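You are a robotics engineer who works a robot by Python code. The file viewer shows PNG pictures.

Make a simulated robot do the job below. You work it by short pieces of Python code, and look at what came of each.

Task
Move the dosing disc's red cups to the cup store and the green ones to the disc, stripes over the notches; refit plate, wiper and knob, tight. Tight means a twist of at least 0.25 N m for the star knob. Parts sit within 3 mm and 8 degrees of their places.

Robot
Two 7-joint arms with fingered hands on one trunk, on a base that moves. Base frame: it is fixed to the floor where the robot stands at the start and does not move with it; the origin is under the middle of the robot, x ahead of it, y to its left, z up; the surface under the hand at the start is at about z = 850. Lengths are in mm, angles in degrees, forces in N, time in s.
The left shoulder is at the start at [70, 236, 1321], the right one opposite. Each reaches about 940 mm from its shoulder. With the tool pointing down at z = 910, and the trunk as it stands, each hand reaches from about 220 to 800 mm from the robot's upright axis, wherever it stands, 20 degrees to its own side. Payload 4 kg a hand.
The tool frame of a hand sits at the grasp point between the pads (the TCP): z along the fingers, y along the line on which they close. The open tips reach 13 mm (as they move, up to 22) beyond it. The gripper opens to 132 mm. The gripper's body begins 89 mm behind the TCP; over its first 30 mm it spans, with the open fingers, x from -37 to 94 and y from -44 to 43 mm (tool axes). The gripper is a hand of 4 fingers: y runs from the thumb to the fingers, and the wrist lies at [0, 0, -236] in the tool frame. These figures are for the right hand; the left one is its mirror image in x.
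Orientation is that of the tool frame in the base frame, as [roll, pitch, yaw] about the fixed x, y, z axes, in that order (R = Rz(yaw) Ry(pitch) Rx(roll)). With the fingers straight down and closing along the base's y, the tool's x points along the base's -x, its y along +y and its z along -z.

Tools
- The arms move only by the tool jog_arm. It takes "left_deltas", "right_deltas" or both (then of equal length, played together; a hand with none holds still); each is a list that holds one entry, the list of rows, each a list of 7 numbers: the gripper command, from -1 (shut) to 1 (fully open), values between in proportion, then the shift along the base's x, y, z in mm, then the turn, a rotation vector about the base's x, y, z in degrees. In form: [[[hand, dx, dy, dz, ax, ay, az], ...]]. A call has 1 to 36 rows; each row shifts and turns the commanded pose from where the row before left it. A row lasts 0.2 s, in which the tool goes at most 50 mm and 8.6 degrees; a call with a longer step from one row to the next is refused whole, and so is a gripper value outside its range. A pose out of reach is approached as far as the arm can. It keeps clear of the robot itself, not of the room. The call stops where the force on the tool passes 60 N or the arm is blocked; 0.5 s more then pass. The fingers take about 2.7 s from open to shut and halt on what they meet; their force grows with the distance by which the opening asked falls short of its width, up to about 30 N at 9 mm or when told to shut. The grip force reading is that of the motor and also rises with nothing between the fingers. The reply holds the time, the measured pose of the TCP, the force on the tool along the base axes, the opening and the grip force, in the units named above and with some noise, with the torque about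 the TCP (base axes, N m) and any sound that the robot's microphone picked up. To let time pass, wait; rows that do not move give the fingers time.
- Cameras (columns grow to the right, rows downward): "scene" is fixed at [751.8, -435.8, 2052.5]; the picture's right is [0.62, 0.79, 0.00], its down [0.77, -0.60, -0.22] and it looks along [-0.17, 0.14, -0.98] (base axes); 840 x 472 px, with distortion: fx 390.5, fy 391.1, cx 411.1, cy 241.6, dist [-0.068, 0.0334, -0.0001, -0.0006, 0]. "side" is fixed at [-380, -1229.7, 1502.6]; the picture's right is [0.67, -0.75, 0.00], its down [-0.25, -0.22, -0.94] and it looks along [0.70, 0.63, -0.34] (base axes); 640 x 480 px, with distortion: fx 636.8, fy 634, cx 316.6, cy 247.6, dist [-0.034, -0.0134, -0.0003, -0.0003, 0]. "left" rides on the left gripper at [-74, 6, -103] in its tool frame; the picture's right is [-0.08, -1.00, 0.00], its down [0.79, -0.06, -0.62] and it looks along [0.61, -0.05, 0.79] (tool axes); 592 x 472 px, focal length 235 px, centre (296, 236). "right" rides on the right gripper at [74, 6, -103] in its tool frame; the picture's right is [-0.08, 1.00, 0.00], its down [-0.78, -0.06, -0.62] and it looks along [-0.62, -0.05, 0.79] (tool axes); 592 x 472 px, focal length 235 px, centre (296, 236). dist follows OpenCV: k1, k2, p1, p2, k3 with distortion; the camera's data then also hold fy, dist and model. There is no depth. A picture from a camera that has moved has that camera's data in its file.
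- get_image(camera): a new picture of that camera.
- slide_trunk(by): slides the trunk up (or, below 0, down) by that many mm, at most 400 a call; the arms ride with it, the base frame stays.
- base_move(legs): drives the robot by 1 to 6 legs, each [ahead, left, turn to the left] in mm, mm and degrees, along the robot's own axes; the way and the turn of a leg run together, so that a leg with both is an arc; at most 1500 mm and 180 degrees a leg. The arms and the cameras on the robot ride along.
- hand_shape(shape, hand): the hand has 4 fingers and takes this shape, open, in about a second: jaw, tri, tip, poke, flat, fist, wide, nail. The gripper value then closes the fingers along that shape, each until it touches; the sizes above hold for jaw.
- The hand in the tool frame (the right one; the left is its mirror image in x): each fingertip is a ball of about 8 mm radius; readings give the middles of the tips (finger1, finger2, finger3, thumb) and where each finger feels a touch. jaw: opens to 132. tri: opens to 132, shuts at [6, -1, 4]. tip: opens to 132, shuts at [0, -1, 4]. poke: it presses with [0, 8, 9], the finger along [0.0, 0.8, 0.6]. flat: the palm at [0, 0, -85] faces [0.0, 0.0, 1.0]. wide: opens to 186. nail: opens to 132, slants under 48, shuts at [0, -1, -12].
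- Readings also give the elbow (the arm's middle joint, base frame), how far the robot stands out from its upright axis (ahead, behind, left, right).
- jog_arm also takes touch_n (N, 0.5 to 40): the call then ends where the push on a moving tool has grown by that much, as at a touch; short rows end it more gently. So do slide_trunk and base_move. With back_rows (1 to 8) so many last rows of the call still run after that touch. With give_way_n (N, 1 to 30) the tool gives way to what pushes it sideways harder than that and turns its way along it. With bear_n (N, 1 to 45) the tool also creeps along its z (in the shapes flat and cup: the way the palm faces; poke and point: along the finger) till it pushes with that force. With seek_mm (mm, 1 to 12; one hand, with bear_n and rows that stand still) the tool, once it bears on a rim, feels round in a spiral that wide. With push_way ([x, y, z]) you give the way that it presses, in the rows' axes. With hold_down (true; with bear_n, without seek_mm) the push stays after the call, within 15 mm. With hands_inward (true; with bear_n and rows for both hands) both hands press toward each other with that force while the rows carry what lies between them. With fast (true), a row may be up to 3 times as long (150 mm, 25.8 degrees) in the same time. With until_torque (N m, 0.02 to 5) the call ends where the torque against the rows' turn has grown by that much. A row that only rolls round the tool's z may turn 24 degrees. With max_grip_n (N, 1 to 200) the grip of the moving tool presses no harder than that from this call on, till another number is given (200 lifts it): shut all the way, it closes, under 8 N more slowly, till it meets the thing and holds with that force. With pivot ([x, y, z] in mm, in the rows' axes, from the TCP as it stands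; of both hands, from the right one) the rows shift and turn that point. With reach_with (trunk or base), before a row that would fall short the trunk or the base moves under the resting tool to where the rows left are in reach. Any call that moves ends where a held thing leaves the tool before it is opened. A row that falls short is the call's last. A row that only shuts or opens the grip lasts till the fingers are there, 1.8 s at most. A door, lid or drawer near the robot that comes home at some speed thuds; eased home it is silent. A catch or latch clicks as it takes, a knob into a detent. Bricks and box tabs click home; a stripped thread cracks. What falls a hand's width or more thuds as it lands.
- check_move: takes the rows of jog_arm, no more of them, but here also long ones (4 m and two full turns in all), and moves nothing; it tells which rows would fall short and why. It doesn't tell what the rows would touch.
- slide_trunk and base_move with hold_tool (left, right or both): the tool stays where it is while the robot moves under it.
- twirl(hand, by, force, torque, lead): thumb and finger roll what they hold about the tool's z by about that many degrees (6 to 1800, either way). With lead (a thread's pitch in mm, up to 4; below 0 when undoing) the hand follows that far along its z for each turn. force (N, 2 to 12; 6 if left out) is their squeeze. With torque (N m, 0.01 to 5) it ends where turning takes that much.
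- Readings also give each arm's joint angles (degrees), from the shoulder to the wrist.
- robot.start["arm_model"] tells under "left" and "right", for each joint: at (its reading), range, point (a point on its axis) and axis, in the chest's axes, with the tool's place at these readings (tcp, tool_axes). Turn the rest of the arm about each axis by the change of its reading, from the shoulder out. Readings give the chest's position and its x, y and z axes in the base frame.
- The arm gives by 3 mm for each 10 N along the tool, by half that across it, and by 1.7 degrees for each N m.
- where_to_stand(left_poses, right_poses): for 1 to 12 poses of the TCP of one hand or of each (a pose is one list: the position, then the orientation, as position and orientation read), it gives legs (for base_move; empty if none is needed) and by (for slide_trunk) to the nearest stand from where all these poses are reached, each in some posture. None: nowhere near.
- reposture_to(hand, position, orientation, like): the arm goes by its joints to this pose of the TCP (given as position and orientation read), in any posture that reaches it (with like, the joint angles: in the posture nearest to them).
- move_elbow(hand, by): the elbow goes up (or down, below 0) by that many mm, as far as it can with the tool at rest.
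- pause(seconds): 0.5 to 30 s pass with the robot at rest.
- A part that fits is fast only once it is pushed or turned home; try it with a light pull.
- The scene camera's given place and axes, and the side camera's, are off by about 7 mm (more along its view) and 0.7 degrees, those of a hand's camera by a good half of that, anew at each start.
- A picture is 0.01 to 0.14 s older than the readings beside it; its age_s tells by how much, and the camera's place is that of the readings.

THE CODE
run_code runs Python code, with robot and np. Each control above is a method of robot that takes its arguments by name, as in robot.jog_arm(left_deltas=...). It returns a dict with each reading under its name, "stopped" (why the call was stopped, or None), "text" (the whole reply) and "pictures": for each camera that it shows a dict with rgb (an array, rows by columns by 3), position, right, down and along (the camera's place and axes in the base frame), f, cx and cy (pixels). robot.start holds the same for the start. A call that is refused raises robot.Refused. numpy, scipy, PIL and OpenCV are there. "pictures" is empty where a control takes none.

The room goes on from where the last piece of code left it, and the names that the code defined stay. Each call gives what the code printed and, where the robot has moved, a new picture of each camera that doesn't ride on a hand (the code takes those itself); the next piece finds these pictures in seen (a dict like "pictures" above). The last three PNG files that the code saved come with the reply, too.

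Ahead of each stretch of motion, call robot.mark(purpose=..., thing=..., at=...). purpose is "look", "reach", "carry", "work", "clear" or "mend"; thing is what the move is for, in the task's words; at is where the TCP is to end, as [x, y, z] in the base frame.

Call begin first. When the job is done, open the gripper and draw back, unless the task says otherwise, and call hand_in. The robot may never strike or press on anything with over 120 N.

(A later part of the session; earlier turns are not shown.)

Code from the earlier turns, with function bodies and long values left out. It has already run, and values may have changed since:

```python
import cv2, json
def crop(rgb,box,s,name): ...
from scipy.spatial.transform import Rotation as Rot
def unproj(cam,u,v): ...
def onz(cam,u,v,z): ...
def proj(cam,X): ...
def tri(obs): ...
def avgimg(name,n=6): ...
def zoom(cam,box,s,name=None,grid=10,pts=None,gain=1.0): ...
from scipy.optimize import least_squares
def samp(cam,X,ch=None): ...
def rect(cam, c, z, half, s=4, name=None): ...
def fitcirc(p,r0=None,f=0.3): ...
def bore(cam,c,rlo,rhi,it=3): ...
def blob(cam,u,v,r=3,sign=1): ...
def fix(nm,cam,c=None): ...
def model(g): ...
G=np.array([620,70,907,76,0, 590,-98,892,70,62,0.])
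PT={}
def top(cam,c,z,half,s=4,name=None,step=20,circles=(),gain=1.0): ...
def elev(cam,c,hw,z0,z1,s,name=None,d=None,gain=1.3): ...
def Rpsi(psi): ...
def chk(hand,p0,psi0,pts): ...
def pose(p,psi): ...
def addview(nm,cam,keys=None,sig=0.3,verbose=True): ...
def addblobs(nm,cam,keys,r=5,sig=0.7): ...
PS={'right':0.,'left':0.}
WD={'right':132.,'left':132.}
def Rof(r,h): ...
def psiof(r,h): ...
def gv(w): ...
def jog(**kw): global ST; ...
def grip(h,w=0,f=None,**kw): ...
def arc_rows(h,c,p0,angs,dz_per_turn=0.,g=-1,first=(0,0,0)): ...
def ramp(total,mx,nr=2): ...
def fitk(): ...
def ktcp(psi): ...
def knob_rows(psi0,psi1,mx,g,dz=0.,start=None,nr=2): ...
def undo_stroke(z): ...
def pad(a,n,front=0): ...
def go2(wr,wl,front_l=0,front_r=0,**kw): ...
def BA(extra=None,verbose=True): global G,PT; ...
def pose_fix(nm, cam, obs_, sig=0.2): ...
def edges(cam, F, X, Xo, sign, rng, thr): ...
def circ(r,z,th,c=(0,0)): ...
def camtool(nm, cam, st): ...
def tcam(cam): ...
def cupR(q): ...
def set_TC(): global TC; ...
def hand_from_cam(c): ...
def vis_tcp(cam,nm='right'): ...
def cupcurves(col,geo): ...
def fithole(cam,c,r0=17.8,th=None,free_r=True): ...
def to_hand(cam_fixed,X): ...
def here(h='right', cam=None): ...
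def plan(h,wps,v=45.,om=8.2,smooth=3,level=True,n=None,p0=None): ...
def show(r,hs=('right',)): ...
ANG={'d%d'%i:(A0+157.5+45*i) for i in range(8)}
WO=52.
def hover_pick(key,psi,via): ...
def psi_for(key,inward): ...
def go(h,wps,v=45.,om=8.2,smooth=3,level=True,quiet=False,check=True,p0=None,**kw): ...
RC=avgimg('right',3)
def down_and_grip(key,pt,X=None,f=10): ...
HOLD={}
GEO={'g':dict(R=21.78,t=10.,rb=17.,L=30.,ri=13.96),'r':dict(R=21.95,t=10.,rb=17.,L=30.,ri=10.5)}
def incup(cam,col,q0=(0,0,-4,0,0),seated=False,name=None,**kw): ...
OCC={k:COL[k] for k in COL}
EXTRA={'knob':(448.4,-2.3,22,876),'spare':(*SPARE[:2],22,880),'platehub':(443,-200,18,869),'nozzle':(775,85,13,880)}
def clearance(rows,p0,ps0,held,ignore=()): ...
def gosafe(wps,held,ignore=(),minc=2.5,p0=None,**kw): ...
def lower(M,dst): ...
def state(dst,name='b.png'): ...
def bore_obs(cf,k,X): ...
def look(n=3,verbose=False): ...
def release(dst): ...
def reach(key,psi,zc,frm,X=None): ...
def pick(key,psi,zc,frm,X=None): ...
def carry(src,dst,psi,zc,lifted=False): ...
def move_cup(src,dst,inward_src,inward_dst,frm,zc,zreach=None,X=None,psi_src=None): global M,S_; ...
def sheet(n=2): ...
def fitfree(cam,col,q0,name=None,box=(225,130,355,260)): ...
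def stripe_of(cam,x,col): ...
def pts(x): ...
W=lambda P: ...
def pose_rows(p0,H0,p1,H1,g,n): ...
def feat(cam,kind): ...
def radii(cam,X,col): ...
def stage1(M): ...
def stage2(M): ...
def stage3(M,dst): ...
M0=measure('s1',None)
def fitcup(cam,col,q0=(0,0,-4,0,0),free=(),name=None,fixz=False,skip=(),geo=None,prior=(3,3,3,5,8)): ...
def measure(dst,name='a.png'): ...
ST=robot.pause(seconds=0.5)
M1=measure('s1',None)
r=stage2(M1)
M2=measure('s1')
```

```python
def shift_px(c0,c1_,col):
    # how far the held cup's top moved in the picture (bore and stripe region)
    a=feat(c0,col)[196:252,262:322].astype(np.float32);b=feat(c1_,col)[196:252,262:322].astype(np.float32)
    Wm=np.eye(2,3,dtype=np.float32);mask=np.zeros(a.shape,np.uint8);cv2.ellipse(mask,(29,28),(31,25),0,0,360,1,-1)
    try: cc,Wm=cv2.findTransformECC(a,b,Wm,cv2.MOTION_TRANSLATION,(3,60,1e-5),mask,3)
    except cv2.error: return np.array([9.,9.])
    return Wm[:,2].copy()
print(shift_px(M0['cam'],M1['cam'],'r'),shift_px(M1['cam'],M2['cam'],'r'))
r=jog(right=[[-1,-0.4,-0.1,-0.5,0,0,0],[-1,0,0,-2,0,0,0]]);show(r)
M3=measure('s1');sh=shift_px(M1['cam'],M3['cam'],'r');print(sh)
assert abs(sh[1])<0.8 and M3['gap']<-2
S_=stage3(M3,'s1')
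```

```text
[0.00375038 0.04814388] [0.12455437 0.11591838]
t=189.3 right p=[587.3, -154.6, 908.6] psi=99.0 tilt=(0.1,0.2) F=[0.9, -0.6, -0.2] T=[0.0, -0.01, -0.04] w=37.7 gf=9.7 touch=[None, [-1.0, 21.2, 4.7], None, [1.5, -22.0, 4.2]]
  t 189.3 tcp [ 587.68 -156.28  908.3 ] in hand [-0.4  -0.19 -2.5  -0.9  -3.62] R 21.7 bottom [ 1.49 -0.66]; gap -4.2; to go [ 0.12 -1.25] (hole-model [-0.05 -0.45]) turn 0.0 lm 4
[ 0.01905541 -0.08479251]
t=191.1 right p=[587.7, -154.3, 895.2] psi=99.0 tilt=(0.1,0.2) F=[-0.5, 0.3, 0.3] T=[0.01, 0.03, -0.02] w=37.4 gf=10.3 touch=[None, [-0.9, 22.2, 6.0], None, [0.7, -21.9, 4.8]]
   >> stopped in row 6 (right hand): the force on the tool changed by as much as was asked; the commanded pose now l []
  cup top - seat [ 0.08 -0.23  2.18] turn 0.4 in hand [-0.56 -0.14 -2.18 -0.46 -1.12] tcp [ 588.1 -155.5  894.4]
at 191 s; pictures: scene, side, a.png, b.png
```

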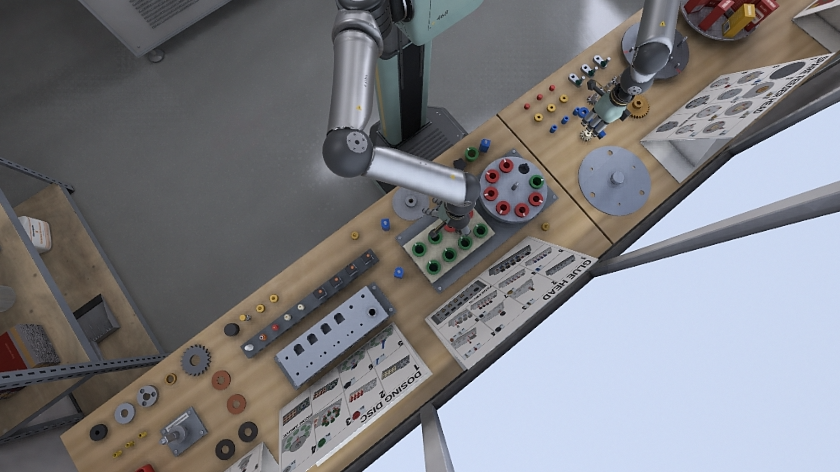

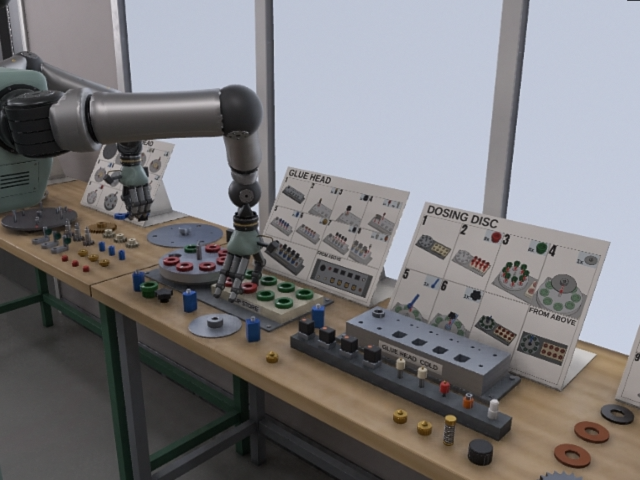

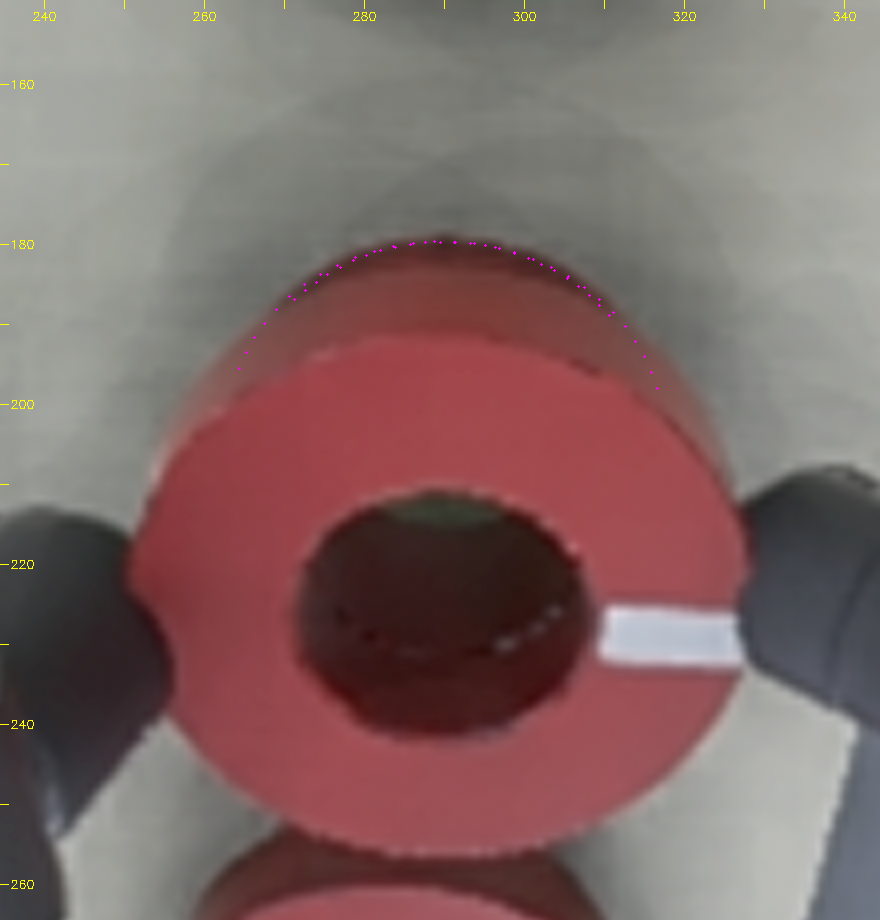

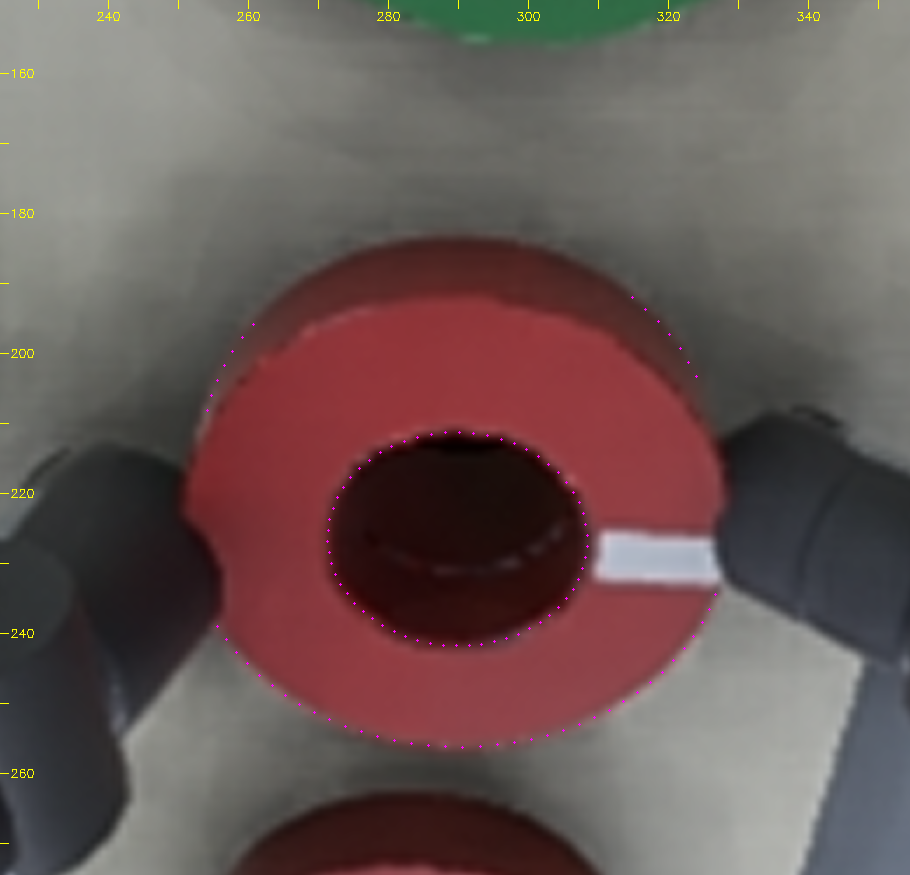

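```python
def Hmat(psi,th): return Rot.from_euler('z',psi,degrees=True)*Rot.from_euler('y',-th,degrees=True)
def hand_angles():
    H=Rof(ST,'right')*Rpsi(0).inv();ps=psiof(ST,'right');z=Rot.from_euler('z',-ps,degrees=True).apply(H.apply([0,0,1]))
    return ps,np.degrees(np.arctan2(-z[0],z[2])),H
def plan(h,wps,v=45.,om=8.0,smooth=3,level=True,n=None,p0=None):
    # wps: (pos,psi,width[,step[,lean]])
    if p0 is None: p0=here() if h=='right' else ST[h+'_position']
    p0=np.array(p0,float);R0_=Rof(ST,h);ps0=psiof(ST,h);th0=hand_angles()[1] if h=='right' else 0.
    if abs(th0)<0.3: th0=0.
    K=[np.r_[p0,ps0,WD[h],th0]];T=[0.]
    for w in wps:
        k=np.r_[np.array(w[0],float),K[-1][3] if w[1] is None else w[1],K[-1][4] if w[2] is None else w[2],w[4] if len(w)>4 else 0.]
        vv=w[3] if len(w)>3 and w[3] else v
        T.append(T[-1]+max(np.linalg.norm(k[:3]-K[-1][:3])/vv,np.hypot(k[3]-K[-1][3],k[5]-K[-1][5])/om,abs(k[4]-K[-1][4])/11.,1e-3));K.append(k)
    K=np.array(K);T=np.array(T);N=int(np.ceil(T[-1]-1e-6))
    ts=np.linspace(0,T[-1],N+1);Q=np.c_[[np.interp(ts,T,K[:,j]) for j in range(6)]].T
    if smooth>1:
        ker=np.array([1,2,1.])/4 if smooth==3 else np.ones(smooth)/smooth
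        Qp=np.r_[[Q[0]]*(smooth-1),Q,[Q[-1]]*(smooth-1)];Q=np.c_[[np.convolve(Qp[:,j],ker,'valid') for j in range(6)]].T
    tilt=(R0_*(Hmat(ps0,th0)*Rpsi(0)).inv()).as_rotvec();M=len(Q)-1
    if not level or np.degrees(np.linalg.norm(tilt))<0.3: tilt=tilt*0
    Rs=[Rot.from_rotvec(tilt*(1-min(1,i/max(1,min(M,4)))))*Hmat(Q[i,3],Q[i,5]) for i in range(M+1)]
    return np.array([[gv(Q[i+1,4]),*(Q[i+1,:3]-Q[i,:3]),*np.degrees((Rs[i+1]*Rs[i].inv()).as_rotvec())] for i in range(M)])
def down_and_grip(key,pt,X=None,f=10):
    X=PT[key] if X is None else X
    d=0.75*(X[:2]-pt[:2]);dz=X[2]+3.5-pt[2]
    n=int(np.ceil(-dz/5.))
    rows=[[gv(WO),*(d/2 if i<2 else (0,0)),(dz+2)/n,0,0,0] for i in range(n)]+[[gv(WO),0,0,-2,0,0,0]]
    r=jog(right=rows,touch_n=3.0)
    c,c1,p1,nobs=look();e=p1-np.r_[X[:2],X[2]+3.5];print('  at grip: off by',e.round(2),nobs,'F',r['right_force'],(r['stopped'] or '')[:18])
    assert e[2]<1.9 and np.linalg.norm(e[:2])<3.2,'not down'
    ex=hand_from_cam(c1)[1][:,0];lat=e[:2]@ex[:2];rows=[]
    if abs(lat)>1.2 or e[2]>1.2: rows=[[gv(WO),*(-0.7*e[:2]),-max(0,e[2]-0.6),0,0,0]]
    r=jog(right=rows+[[-1,0,0,0,0,0,0]],max_grip_n=f);show(r);WD['right']=0
    assert 36<r['right_width']<45,'odd width'
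    c,c1,p1,nobs=look(4);HOLD['z']=X[2]-p1[2];HOLD.pop('hm',None);HOLD['cam0']=c
    f=incup(c,HOLD['col'],q0=(0,0,HOLD['z'],0,0),seated=True,free=('R',),fixz=True,prior=(3,3,1,1,1));HOLD['q']=f['q'];HOLD['stripe']=f['stripe']
    print('  in hand',f['q'].round(2),round(f['stripe'],1))
    return c
LEAN=10.
def tcp_for(dst,psi,th,u,z,Nh):
    e=np.array([np.cos(np.radians(psi)),np.sin(np.radians(psi)),0])
    N=np.r_[PT[dst][:2]+HOLD.get('hm',0),PT[dst][2]-10+z]+u*e
    return N-Hmat(psi,th).apply(Nh)
def carry(src,dst,psi,zc):
    p=here();X=PT[dst];col=HOLD['col'];ps0=psiof(ST,'right')
    robot.mark(purpose='carry',thing=('green' if col=='g' else 'red')+' cup',at=[X[0],X[1],X[2]+4])
    want=(ANG[dst]-HOLD['stripe']-psi+180)%360-180
    if abs(want)>90: want=(want+360)%360-180
    assert abs(want)<8,want
    psi+=want;HOLD['psi']=psi
    Tt=tcp_for(dst,psi,LEAN,-15.5,5.5,HOLD['q'][:3]+[-17,0,-30]);T=Tt[:2]
    u=(T-p[:2])/np.linalg.norm(T-p[:2])
    wps=[((p[0],p[1],p[2]+8),ps0,0,8),((p[0],p[1],p[2]+36),ps0,0,16),((*(p[:2]+8*u),max(zc-14,p[2]+38)),ps0,0,28),((*(p[:2]+30*u),zc),ps0+0.12*(psi-ps0),0),
         ((*(T-22*u),zc),psi-0.08*(psi-ps0),0,None,LEAN*0.5),((*T,max(zc-18,Tt[2]+17)),psi,0,35,LEAN),((*T,Tt[2]+16),psi,0,30,LEAN),(Tt,psi,0,13,LEAN)]
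    return gosafe(wps,True,ignore=(src,dst),p0=p)
def measure(dst,name='a.png',seated=False):
    c,c1,pt,nobs=look(4);col=HOLD['col'];q0=np.array(HOLD['q'],float);q0[2]=HOLD['z']
    f=incup(c,col,q0=q0,free=('R',),prior=(2,2,1,2,2),fixz=True,seated=seated)
    p,H=hand_from_cam(c1);Nh=f['bottom']+cupR(f['q']).apply([-17,0,0]);N=p+H@Nh;B=p+H@f['bottom'];zs=PT[dst][2]-10.0
    az=np.degrees(np.arctan2(*(c1['position']-PT[dst])[1::-1]))
    h,n,e=fithole(c1,np.r_[PT[dst][:2],zs],r0=17.85,th=az+np.arange(-55,56,2.),free_r=False);hm=h[:2]-PT[dst][:2]
    yv=H[:,1];psi=np.degrees(np.arctan2(-yv[0],yv[1]));da=(ANG[dst]-(psi+f['stripe'])+180)%360-180
    if N[2]-zs>3 and np.linalg.norm(hm)<0.9: HOLD['hm']=0.6*hm
    uvz=Rot.from_euler('z',-psi,degrees=True).apply(N-np.r_[PT[dst][:2]+HOLD.get('hm',0),zs])
    sh=shift_px(HOLD['cam0'],c,col)
    print(f"  t {ST['t']} in hand {f['q'].round(2)} R {f['free']['R']} moved px {sh.round(2)}; low edge (u,v,z) {uvz.round(2)} (hole-model {hm.round(2)}) turn {da:.1f} lm {nobs} F {ST['right_force']} w {ST['right_width']} gf {ST['right_grip_force']}")
    if name:
        Rb=Rot.from_matrix(H)*cupR(f['q'])
        pts=np.r_[proj(c1,circ(17.8,zs,az+np.arange(-70,71,5.),PT[dst][:2])[0]),proj(c1,B+Rb.apply(circ(17.0,0,np.arange(132,229,4.))[0]))]
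        zoom(c,(235,150,345,265),8,name,pts=pts,gain=1.2)
    return dict(uvz=uvz,da=da,f=f,pt=pt,cam=c,hm=hm,Nh=Nh,H=H,sh=sh)
release('s1')
c,c1,pt,nobs=look(4);f=incup(c,'r',q0=(0,0,-4,0,0),seated=True);p,H=hand_from_cam(c1);print('s1 after release',(p+H@f['q'][:3]-PT['s1']).round(2),f['q'].round(2))
pick('s2',psi_for('s2',False),None,'s1')
carry('s2','d7',psi_for('d7',False),1000)
M0=measure('d7')
```

```text
s1 sits at [ 0.22 -0.32]
s1 after release [ 0.2  -0.07 -0.42] [-0.41 -0.33 -4.85 -0.25 -0.17]
  rows 7 clearance (np.float64(4.6), 's5', 0, 'hand', np.int64(3))
t=194.6 right p=[585.7, -218.7, 915.4] psi=89.9 tilt=(0.0,0.4) F=[0.7, -0.1, 0.1] T=[-0.02, 0.0, 0.03] w=51.9 gf=0.0 touch=None
  hover: off by [-0.22 -2.34  0.79] 4
  at grip: off by [1.08 0.4  0.76] 3 F [-0.2, 0.0, -0.1] stopped in row 6 (
t=197.5 right p=[587.4, -214.6, 894.8] psi=89.9 tilt=(0.0,0.4) F=[0.6, -0.2, 0.3] T=[-0.03, 0.0, -0.03] w=39.0 gf=8.9 touch=[None, [1.2, 23.5, 5.9], None, [1.1, -24.6, 6.7]]
   >>  ['right_mean force: [-0.25, -0.03, 0.68]']
  in hand [-0.79  1.59 -4.7  -0.26  0.07] 88.6
  rows 18 clearance (np.float64(8.0), 's6', 0, 'hand', np.int64(3))
t=202.3 right p=[588.2, 142.1, 938.9] psi=23.6 tilt=(8.9,4.0) F=[-0.2, 0.1, 0.2] T=[0.02, -0.01, -0.02] w=39.7 gf=4.4 touch=[None, [2.1, 23.1, 5.4], None, [2.7, -20.8, 3.6]]
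code4:39: RuntimeWarning: invalid value encountered in scalar divide
  rr=(rs[lo:hi]*w).sum()/w.sum()
  t 202.3 in hand [-1.15  0.64 -4.7  -0.4   0.47] R 22.01 moved px [-1.89 -0.41]; low edge (u,v,z) [-16.36  -1.08   5.49] (hole-model [-0.46 -0.2 ]) turn -0.2 lm 3 F [-0.2, 0.1, 0.2] w 39.7 gf 4.4
at 202 s; pictures: scene, side, a.png
```

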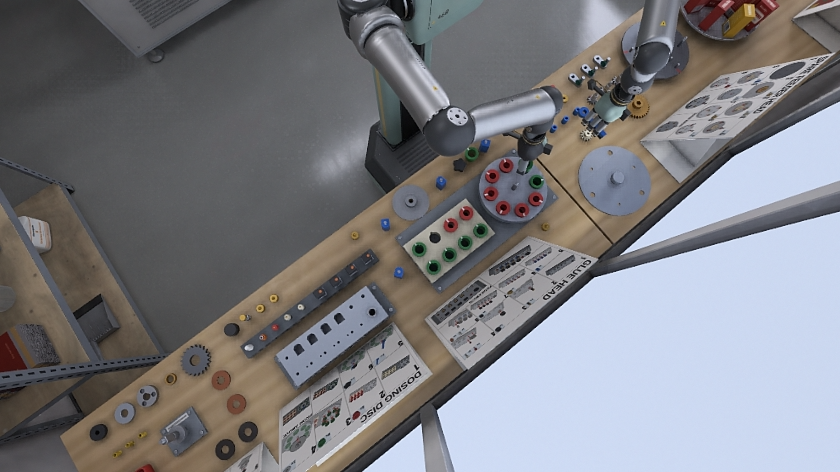

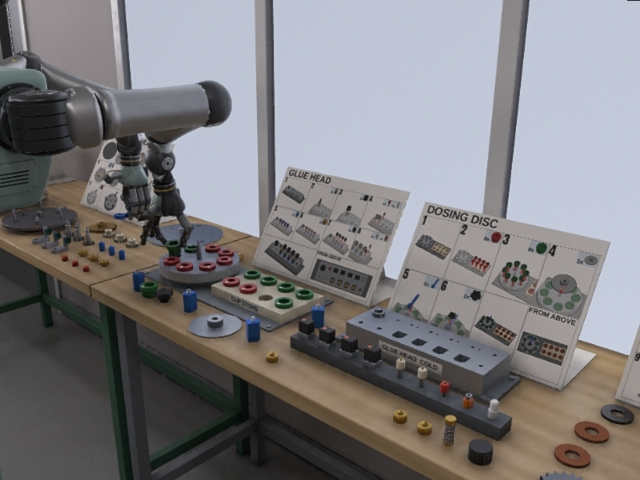

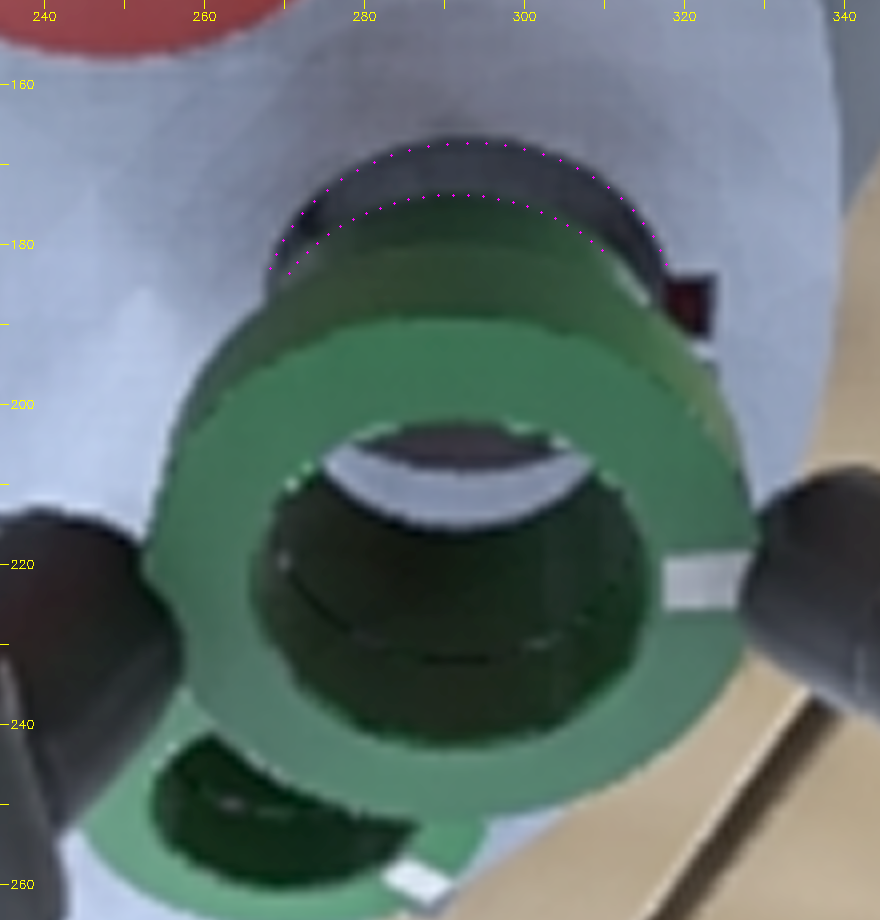

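```python
c,c1,pt,nobs=look(6);az=np.degrees(np.arctan2(*(c1['position']-PT['d7'])[1::-1]))
print('hole',fithole(c1,np.r_[PT['d7'][:2],PT['d7'][2]-10],r0=18,th=az+np.r_[np.arange(-65,66,2.),np.arange(160,201,1.)]),PT['d7'])
def lean_rows(M,keys,th0):
    # keys: (u,v,z,lean) of the cup's low edge, one per row
    ps=hand_angles()[0];Rz=Rot.from_euler('z',ps,degrees=True);Nh=M['Nh']
    cur=np.r_[M['uvz'],th0];dps=M['da'];Hc=Hmat(ps,th0);Pc=Rz.apply(cur[:3])-Hc.apply(Nh);rows=[]
    for k in keys:
        Hn=Hmat(ps+dps,k[3]);Pn=Rz.apply(k[:3])-Hn.apply(Nh)
        rows.append([-1,*(Pn-Pc),*np.degrees((Hn*Hc.inv()).as_rotvec())]);Pc,Hc=Pn,Hn
    return np.array(rows)
th0=hand_angles()[1];v=0.2*M0['uvz'][1]
rows=lean_rows(M0,[(-15.7,v,2.5,th0),(-15.7,v,0.2,th0),(-15.8,v,-1.5,th0),(-17.2,v,-1.7,th0),(-18.4,v,-1.8,th0)],th0);print(rows.round(2))
r=jog(right=rows)
M1=measure('d7')
```

```text
hole (array([590.74376965, 143.06118259,  17.62058677]), np.int64(107), np.float64(0.05985602980055385)) [591.4391201  143.37430108 906.11514   ]
[[-1.    0.27  1.02 -2.99 -0.    0.   -0.15]
 [-1.    0.    0.   -2.3   0.    0.    0.  ]
 [-1.   -0.09 -0.04 -1.7   0.    0.    0.  ]
 [-1.   -1.28 -0.56 -0.2   0.    0.    0.  ]
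 [-1.   -1.1  -0.48 -0.1   0.    0.    0.  ]]
  t 203.6 in hand [-1.19  0.69 -4.7   0.81 -6.14] R 21.52 moved px [-1.58 -0.46]; low edge (u,v,z) [-15.52   0.81  -3.15] (hole-model [-0.43 -0.25]) turn -1.2 lm 3 F [0.5, -1.0, -0.8] w 39.7 gf 4.2
at 204 s; pictures: scene, side, a.png
```

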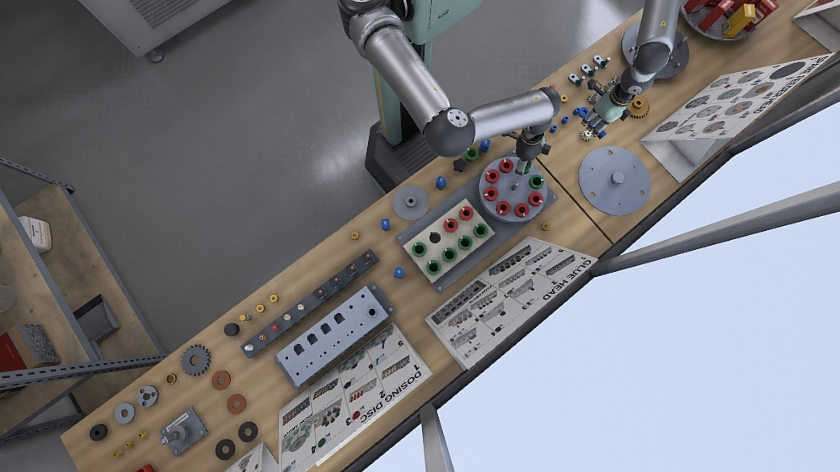

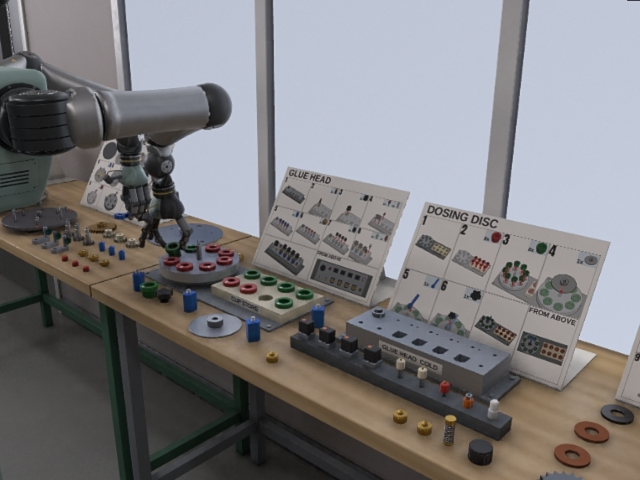

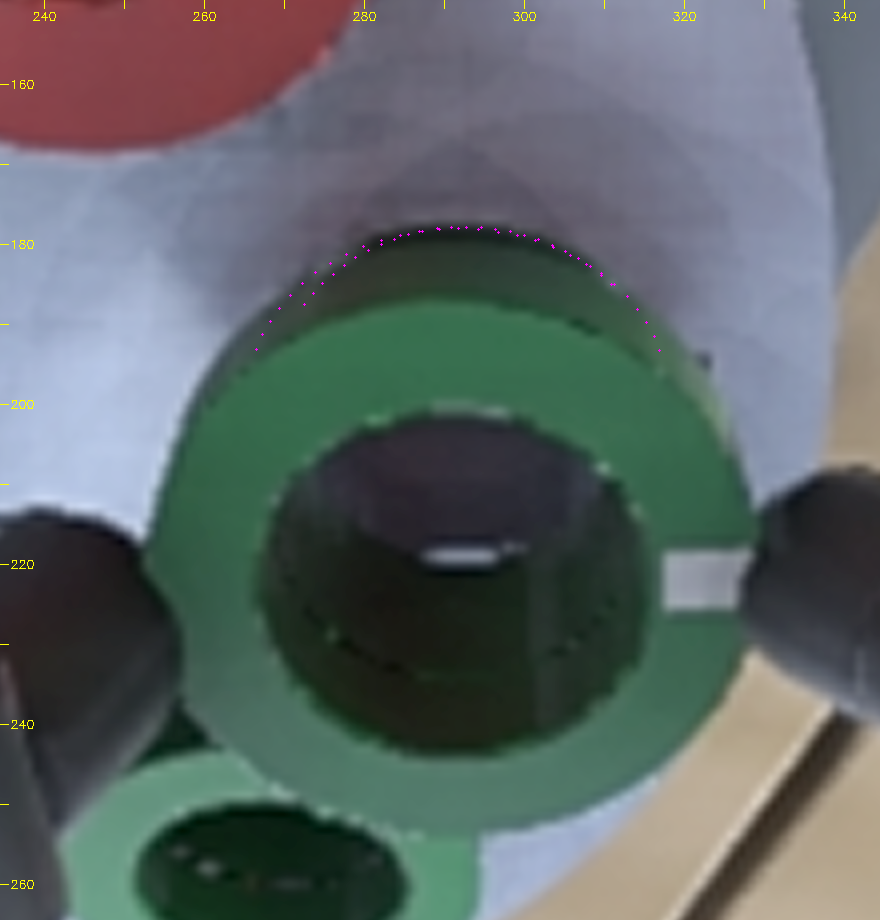

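```python
HOLD['hm']=np.array([-0.5,-0.25]);HOLD['q']=M1['f']['q'];M1=measure('d7',None)
th0=hand_angles()[1];tf=M1['f']['q'][4];u0,v0,z0=M1['uvz'];v=0.25*v0
keys=[(u0+(-17-u0)*a,v,z0+(-2.3-z0)*min(1,2*a),th0+(tf-th0)*a) for a in(0.15,0.4,0.65,0.87,1.0)]
M1['da']=0.5*M1['da']
rows=lean_rows(M1,keys,th0);print(rows.round(2))
r=jog(right=rows)
M2=measure('d7');print(hand_angles()[:2])
```

```text
t 203.6 in hand [-1.19  0.68 -4.7   1.03 -6.2 ] R 21.49 moved px [-1.59 -0.45]; low edge (u,v,z) [-15.22   0.95  -3.15] (hole-model [-0.43 -0.25]) turn -1.4 lm 3 F [0.5, -1.0, -0.8] w 39.7 gf 4.2
[[-1.    1.54 -0.23 -0.13 -0.95  2.2  -0.68]
 [-1.    2.01  0.84 -0.37 -1.56  3.68 -0.  ]
 [-1.    1.95  0.82 -0.8  -1.56  3.68  0.  ]
 [-1.    1.66  0.7  -1.   -1.37  3.24  0.  ]
 [-1.    0.95  0.4  -0.66 -0.81  1.92  0.  ]]
  t 205.1 in hand [-1.12  0.74 -4.7  -0.07 -5.79] R 21.8 moved px [-1.35 -0.43]; low edge (u,v,z) [-17.29  -0.44  -1.3 ] (hole-model [-0.58 -0.67]) turn 0.1 lm 5 F [0.4, 0.6, 0.2] w 39.9 gf 4.6
(np.float64(22.522640733532057), np.float64(-6.5000780202135475))
at 205 s; pictures: scene, side, a.png
```

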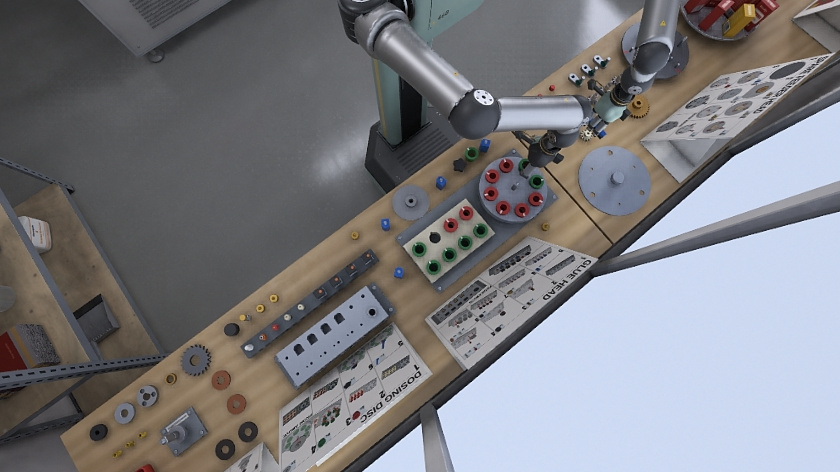

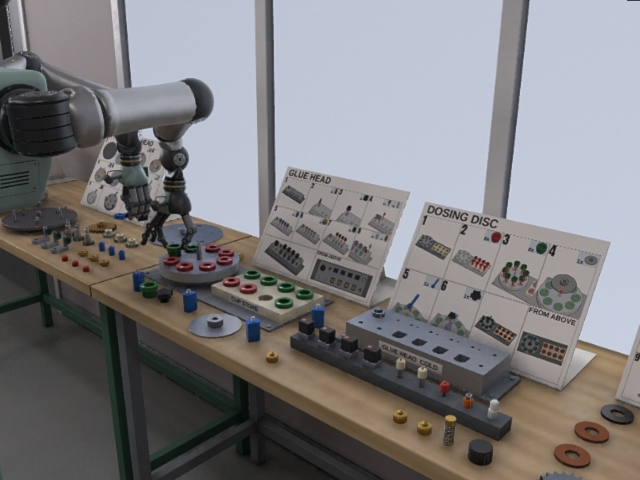

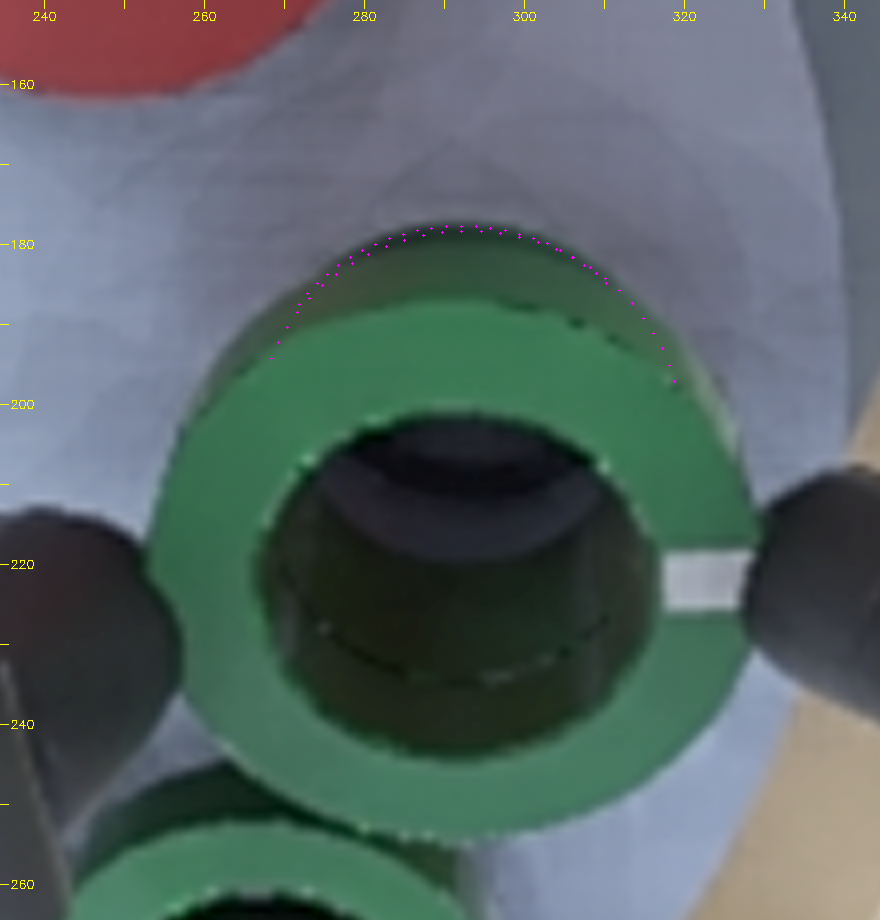

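```python
r=jog(right=[[-1,0,0.1,-1.3,0,0,0]]*2)
M3=measure('d7');sh=shift_px(M2['cam'],M3['cam'],'g');print(sh)
assert abs(sh[1])<0.7 and M3['uvz'][2]<-2.8
ps,th0,H0=hand_angles();rest=M3['uvz'][2]+20.3
top_h=M3['f']['q'][:3];p=M3['pt'];Pend=PT['d7']-Hmat(ps,0).apply(top_h)+[-0.3,-0.15,-0.3];print(Pend-p)
n=5;rv=np.degrees((Hmat(ps,0)*Hmat(ps,th0).inv()).as_rotvec());dd=Pend-p
rows=[[-1,*(dd[:2]/4),(dd[2]+3)/n,*(rv/4)] for i in range(4)]+[[-1,0,0,(dd[2]+3)/n,0,0,0]]+[[-1,0,0,-1.8,0,0,0]]*2
r=jog(right=rows,touch_n=2.0);show(r);S_=state('d7')
```

```text
t 205.9 in hand [-1.13  0.69 -4.7  -0.62 -8.26] R 21.58 moved px [-1.44 -0.54]; low edge (u,v,z) [-15.77  -0.12  -4.88] (hole-model [-0.35 -0.13]) turn 0.0 lm 5 F [-0.5, 0.4, -0.5] w 39.9 gf 5.2
[-0.14887854 -0.12793213]
[ -0.50586563  -0.50042377 -15.73617877]
t=208.1 right p=[593.3, 143.9, 911.5] psi=22.5 tilt=(0.0,-0.0) F=[0.7, 0.9, 1.0] T=[0.01, -0.03, -0.01] w=38.4 gf=5.7 touch=[None, [2.0, 22.9, 5.2], None, [3.0, -20.5, 4.2]]
   >> stopped in row 7 (right hand): the force on the tool changed by as much as was asked; the commanded pose now l []
  cup top - seat [-1.12 -0.53  1.75] turn -0.2 in hand [-2.19  0.87 -2.91 -1.42  1.49] tcp [592.7 142.9 910.8]
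at 208 s; pictures: scene, side, a.png, b.png
```

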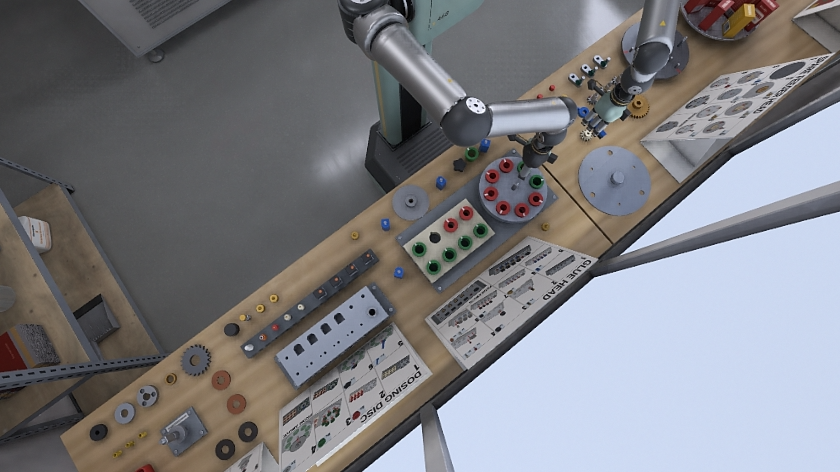

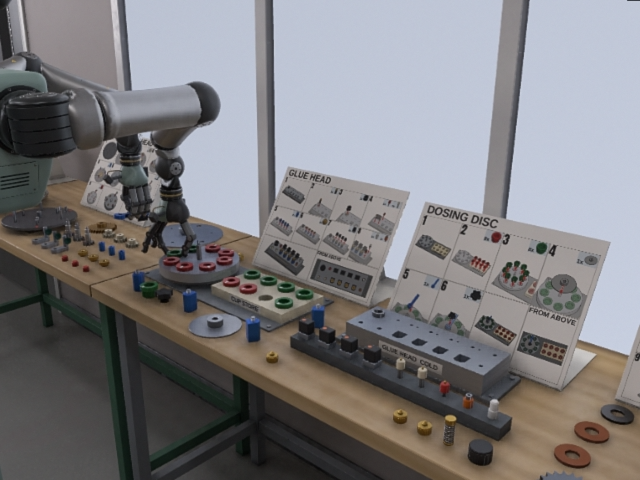

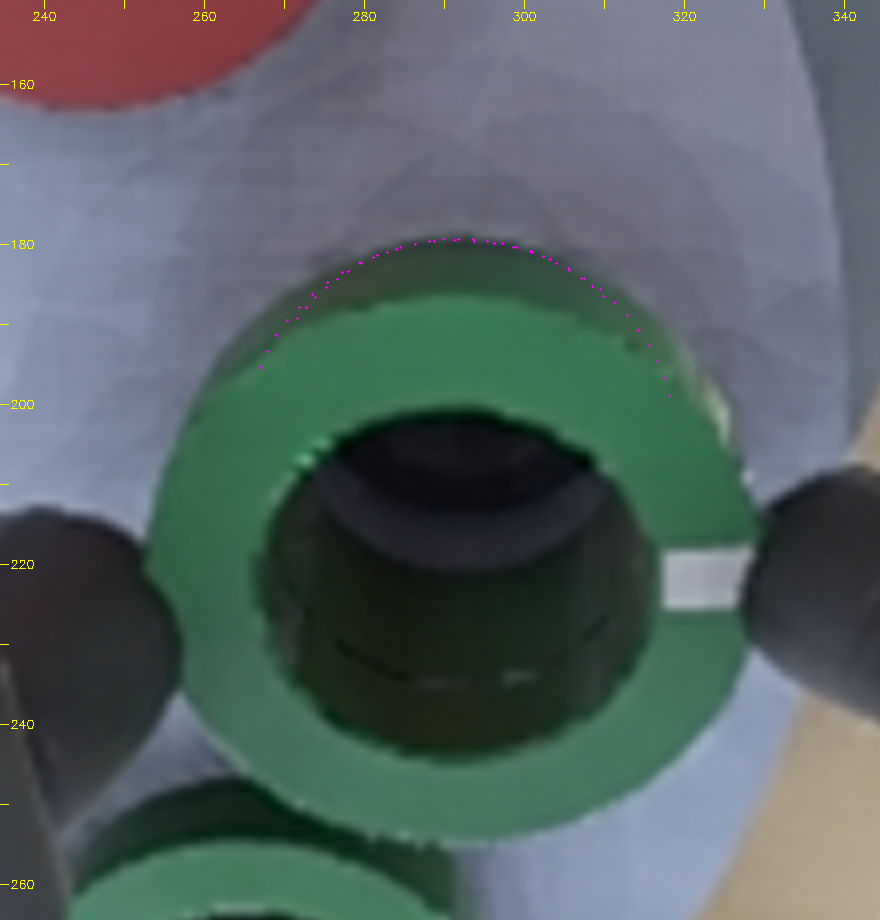

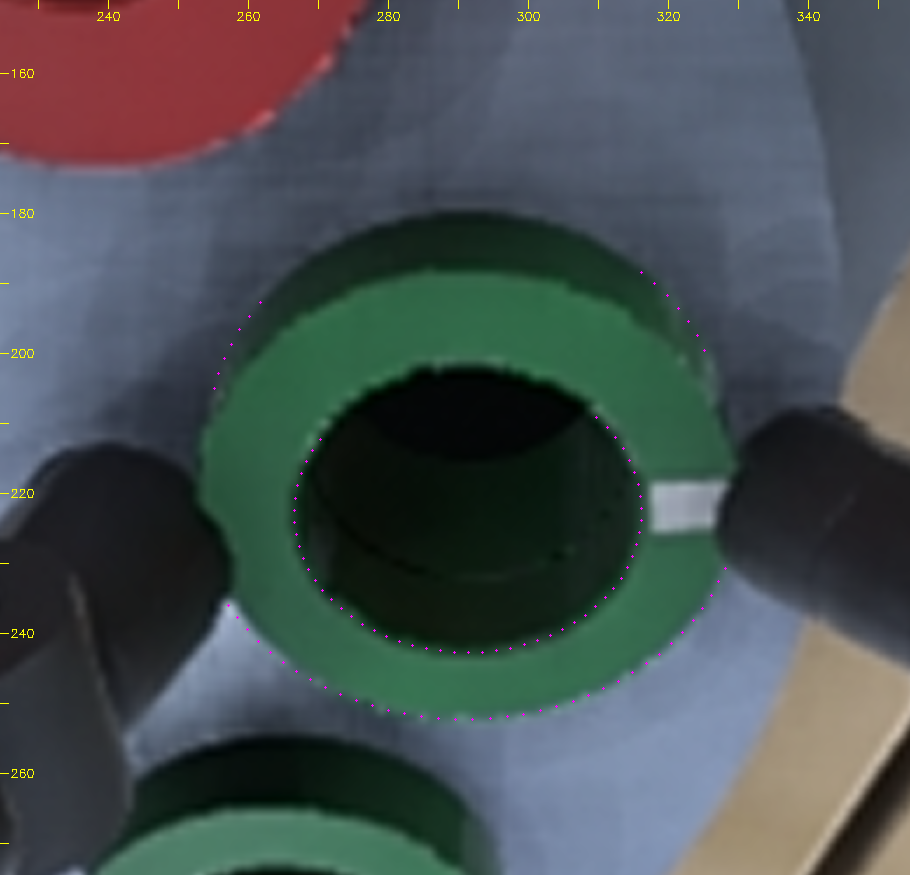

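```python
tc=tcam(RC)
def onx(u,v,x):
    o,r_=unproj(tc,u,v);return (o+r_*(x-o[0])/r_[0]).round(1)
print('knuckles at 53:',onx(430,274,-9),onx(386,226,-8),onx(140,287,-11),onx(203,239,-10),'idle',onx(513,242,-32),onx(527,196,-31))
def Hmat(psi,th): return Rot.from_euler('z',psi,degrees=True)*Rot.from_euler('x',-th,degrees=True)
def hand_angles():
    H=Rof(ST,'right')*Rpsi(0).inv();xv=H.apply([1,0,0]);a=np.degrees(np.arctan2(xv[1],xv[0]));ps=PS['right']+((a-PS['right']+180)%360-180)
    z=Rot.from_euler('z',-ps,degrees=True).apply(H.apply([0,0,1]))
    return ps,np.degrees(np.arctan2(z[1],z[2])),H
def clearance(rows,p0,ps0,held,ignore=(),H=None):
    obs_=[('spindle',*G[:2],6,938),('stud',*G[:2],4,951),('disc',*G[:2],107,893)]+[(k,*PT[k][:2],22,PT[k][2]) for k in OCC if OCC[k] and k not in ignore and k in PT]+[(k,*PT[k][:2],17,904) for k in('b1','b2','b3','b4')]+[(k,*v) for k,v in EXTRA.items() if k not in ignore]
    p=np.array(p0,float);H=hand_angles()[2] if H is None else H;worst=(1e9,)
    for i,row in enumerate(rows):
        for sub in range(4):
            p=p+row[1:4]/4;H=Rot.from_rotvec(np.radians(row[4:7])/4)*H;w=40 if held else (row[0]+1)*66
            S=[(0,w/2+9,-5,8),(0,w/2+23,8,9),(0,w/2+32,39,11),(0,-w/2-10,-3,9.5),(0,-w/2-16,15,10),(0,-53,44,11),(-78,9,105,25)]
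            for sx in(-23,23): S+=[(sx,78,-3.5,8),(sx,90,3,8),(sx,103,12,8),(sx,68,18,9),(sx,85,28,9),(sx,60,32,10),(sx,52,45,11)]
            S=np.array(S,float);Q=H.apply(S[:,:3])+p
            for nm,x,y,r_,zt in obs_:
                dr=np.maximum(np.hypot(Q[:,0]-x,Q[:,1]-y)-r_,0);dz=np.maximum(Q[:,2]-zt,0);d=np.hypot(dr,dz)-S[:,3];j=d.argmin()
                if d[j]<worst[0]: worst=(round(float(d[j]),1),nm,i,'hand',int(j))
                if held and nm!='disc':
                    for rr,zb in((22,-14),(17,-34)):
                        c_=p+H.apply([0,0,zb]);d=np.hypot(max(np.hypot(c_[0]-x,c_[1]-y)-r_-rr,0),max(c_[2]-zt,0))
                        if d<worst[0]: worst=(round(float(d),1),nm,i,'cup')
            d=np.where(Q[:,1]<22+S[:,3],(763+(Q[:,2]-854)*0.58-Q[:,0])*0.865-S[:,3],1e9);j=d.argmin()
            if d[j]<worst[0]: worst=(round(float(d[j]),1),'card',i,int(j))
    return worst
WO=51.
def down_and_grip(key,pt,X=None,f=10):
    X=PT[key] if X is None else X;ps=psiof(ST,'right');ey=np.array([-np.sin(np.radians(ps)),np.cos(np.radians(ps))])
    T=np.r_[X[:2]+0.4*ey,X[2]+2.7]
    d=0.7*(T[:2]-pt[:2]);dz=T[2]-pt[2]
    n=int(np.ceil((-dz-3)/5.))
    rows=[[gv(WO),*(d/2 if i<2 else (0,0)),(dz+3)/n,0,0,0] for i in range(n)]+[[gv(WO),0,0,-3,0,0,0]]
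    r=jog(right=rows,touch_n=6.0)
    c,c1,p1,nobs=look();e=p1-T;print('  at grip: off by',e.round(2),nobs,'F',r['right_force'],(r['stopped'] or '')[:18])
    assert e[2]<2.6 and np.linalg.norm(e[:2])<3.2,'not down'
    ex=hand_from_cam(c1)[1][:,0];lat=e[:2]@ex[:2];rows=[]
    if abs(lat)>1.2 or r['stopped'] or (r['right_force'][2]<0.7 and e[2]>1.4): rows=[[gv(WO),*(-0.6*e[:2]),-0.9,0,0,0]]
    r=jog(right=rows+[[-1,0,0,0,0,0,0]],max_grip_n=f);show(r);WD['right']=0
    assert 36<r['right_width']<46,'odd width'
    c,c1,p1,nobs=look(4);HOLD['z']=X[2]-p1[2];HOLD.pop('hm',None);HOLD['cam0']=c
    f=incup(c,HOLD['col'],q0=(0,0,HOLD['z'],0,0),seated=True,free=('R',),fixz=True,prior=(3,3,1,1,1));HOLD['q']=f['q'];HOLD['stripe']=f['stripe']
    print('  in hand',f['q'].round(2),round(f['stripe'],1))
    return c
LEAN=11.
def carry(src,dst,psi,zc):
    p=here();X=PT[dst];col=HOLD['col'];ps0=psiof(ST,'right')
    robot.mark(purpose='carry',thing=('green' if col=='g' else 'red')+' cup',at=[X[0],X[1],X[2]+4])
    want=(ANG[dst]-HOLD['stripe']-psi+180)%360-180;assert abs(want)<8,want
    psi+=want;HOLD['psi']=psi
    Tt=np.r_[X[:2],X[2]-10+5.5]+Rot.from_euler('z',psi,degrees=True).apply([0,15.8,0])-Hmat(psi,LEAN).apply(HOLD['q'][:3]+[0,17,-30]);T=Tt[:2]
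    u=(T-p[:2])/np.linalg.norm(T-p[:2])
    wps=[((p[0],p[1],p[2]+8),ps0,0,8),((p[0],p[1],p[2]+36),ps0,0,16),((*(p[:2]+8*u),max(zc-14,p[2]+38)),ps0,0,28),((*(p[:2]+30*u),zc),ps0+0.12*(psi-ps0),0),
         ((*(T-22*u),zc),psi-0.08*(psi-ps0),0,None,LEAN*0.5),((*T,max(zc-18,Tt[2]+17)),psi,0,35,LEAN),((*T,Tt[2]+16),psi,0,30,LEAN),(Tt,psi,0,13,LEAN)]
    return gosafe(wps,True,ignore=(src,dst),p0=p)
def measure(dst,name='a.png',inside=False):
    c,c1,pt,nobs=look(4);col=HOLD['col'];q0=np.array(HOLD['q'],float);q0[2]=HOLD['z']
    f=fitcup(c,col,q0=q0,geo=GEO[col],free=('R',),prior=(2,2,1,2,2),fixz=True,skip=(3,) if inside else ())
    p,H=hand_from_cam(c1);Nh=f['bottom']+cupR(f['q']).apply([0,17,0]);N=p+H@Nh;B=p+H@f['bottom'];zs=PT[dst][2]-10.0
    az=np.degrees(np.arctan2(*(c1['position']-PT[dst])[1::-1]))
    h,n,e=fithole(c1,np.r_[PT[dst][:2],zs],r0=17.75,th=az+np.arange(-55,56,2.),free_r=False);hm=h[:2]-PT[dst][:2]
    xv=H[:,0];psi=np.degrees(np.arctan2(xv[1],xv[0]));da=(ANG[dst]-(psi+f['stripe'])+180)%360-180
    if N[2]-zs>3 and np.linalg.norm(hm)<1.0: HOLD['hm']=0.7*hm
    uvz=Rot.from_euler('z',-psi,degrees=True).apply(N-np.r_[PT[dst][:2]+HOLD.get('hm',0),zs])
    sh=shift_px(HOLD['cam0'],c,col)
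    print(f"  t {ST['t']} in hand {f['q'].round(2)} R {f['free']['R']} moved px {sh.round(2)}; low edge (u,v,z) {uvz.round(2)} (hole-model {hm.round(2)}) turn {da:.1f} lm {nobs} F {ST['right_force']} w {ST['right_width']} gf {ST['right_grip_force']}")
    if name:
        Rb=Rot.from_matrix(H)*cupR(f['q'])
        pts=np.r_[proj(c1,circ(17.75,zs,az+np.arange(-70,71,5.),PT[dst][:2])[0]),proj(c1,B+Rb.apply(circ(17.0,0,np.arange(132,229,4.))[0]))]
        zoom(c,(235,150,345,265),8,name,pts=pts,gain=1.2)
    return dict(uvz=uvz,da=da,f=f,pt=pt,cam=c,hm=hm,Nh=Nh,H=H,sh=sh)
def lean_in(M):
    th0=hand_angles()[1];u=0.25*M['uvz'][0];dv=0.25*(M['uvz'][1]-15.8);tx=M['f']['q'][3]  # the cup's own tilt in the hand
    keys=[(u,15.9+dv,2.2,LEAN),(u,16.1+dv,-0.6,LEAN),(u,17.1+dv,-2.1,LEAN),(u,17.45+dv,-3.4,10),(u,17.45+dv,-4.5,7.5),(u,17.35+dv,-5.3,5+tx*0.7)]
    rows=lean_rows(M,keys,th0);w=clearance(rows,M['pt'],0,True,ignore=(HOLD['dst'],));assert w[0]>1.5,w
    return jog(right=rows)
def seat(M,dst):
    ps,th0,H0=hand_angles();p=M['pt'];Pend=PT[dst]+np.r_[HOLD.get('hm',np.zeros(2)),-0.3]-Hmat(ps,0).apply(M['f']['q'][:3]);dd=Pend-p
    rv=np.degrees((Hmat(ps+M['da']*0.7,0)*Hmat(ps,th0).inv()).as_rotvec())
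    rows=[[-1,*(dd[:2]/2),-2,*(rv/2)]]*2;rest=-dd[2]-4-2.6;n=int(np.ceil(rest/4))
    rows+=[[-1,0,0,-rest/n,0,0,0]]*n+[[-1,0,0,-1.6,0,0,0]]*2
    r=jog(right=rows,touch_n=2.0);show(r);return state(dst)
def state(dst,name='b.png'):
    c,c1,pt,nobs=look(4);q0=np.array(HOLD['q'],float);q0[2]=HOLD['z'];f=incup(c,HOLD['col'],q0=q0,seated=True,free=('R',),prior=(2,2,1.5,2,2),name=name,fixz=True)
    p,H=hand_from_cam(c1);Tp=p+H@f['q'][:3];psi=np.degrees(np.arctan2(H[1,0],H[0,0]));da=(ANG[dst]-(psi+f['stripe'])+180)%360-180
    print(f"  cup top - seat {(Tp-PT[dst]).round(2)} turn {da:.1f} in hand {f['q'].round(2)} R {f['free']['R']} err {f['err']} moved px {shift_px(HOLD['cam0'],c,HOLD['col']).round(2)}")
    return dict(e=Tp-PT[dst],da=da,pt=pt,f=f)
release('d7')
pick('d0',psi_for('d0',False),None,'d7');HOLD['dst']='s2'
carry('d0','s2',psi_for('s2',False),985)
M0=measure('s2')
```

```text
knuckles at 53: [-9.  54.3 44.9] [-8. 48. 12.] [-11.  -56.5  46. ] [-10.  -41.4  16.4] idle [-32.   66.3  55. ] [-31.   89.2  29.8]
  rows 10 clearance (5.0, 'disc', 0, 'hand', 0)
t=211.8 right p=[550.6, 103.3, 930.8] psi=67.3 tilt=(0.2,0.2) F=[0.2, -0.9, -0.6] T=[0.03, 0.01, 0.02] w=51.0 gf=0.0 touch=None
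    d7 sits at [-0.26 -0.36]
  hover: off by [ 0.83 -0.92  0.33] 5
  at grip: off by [ 0.04 -0.11  1.44] 3 F [-0.4, -0.2, 0.4] 
t=214.3 right p=[549.3, 104.9, 909.4] psi=67.1 tilt=(0.6,0.2) F=[1.1, -1.2, 4.9] T=[-0.12, -0.19, 0.01] w=43.1 gf=0.0 touch=[None, [-6.1, 31.6, 14.8], None, [1.9, -33.7, 13.8]]
  in hand [-0.61  0.99 -4.11 -0.26 -0.08] 88.3
  rows 16 clearance (-0.7, 'b1', 0, 'hand', 7)
Traceback (most recent call last):
  File "code73", line 93, in <module>
    carry('d0','s2',psi_for('s2',False),985)
    ~~~~~^^^^^^^^^^^^^^^^^^^^^^^^^^^^^^^^^^^
  File "code73", line 58, in carry
    return gosafe(wps,True,ignore=(src,dst),p0=p)
  File "code52", line 27, in gosafe
    assert w[0]>=minc,w
           ^^^^^^^^^^
AssertionError: (-0.7, 'b1', 0, 'hand', 7)
at 214 s; pictures: scene, side
```

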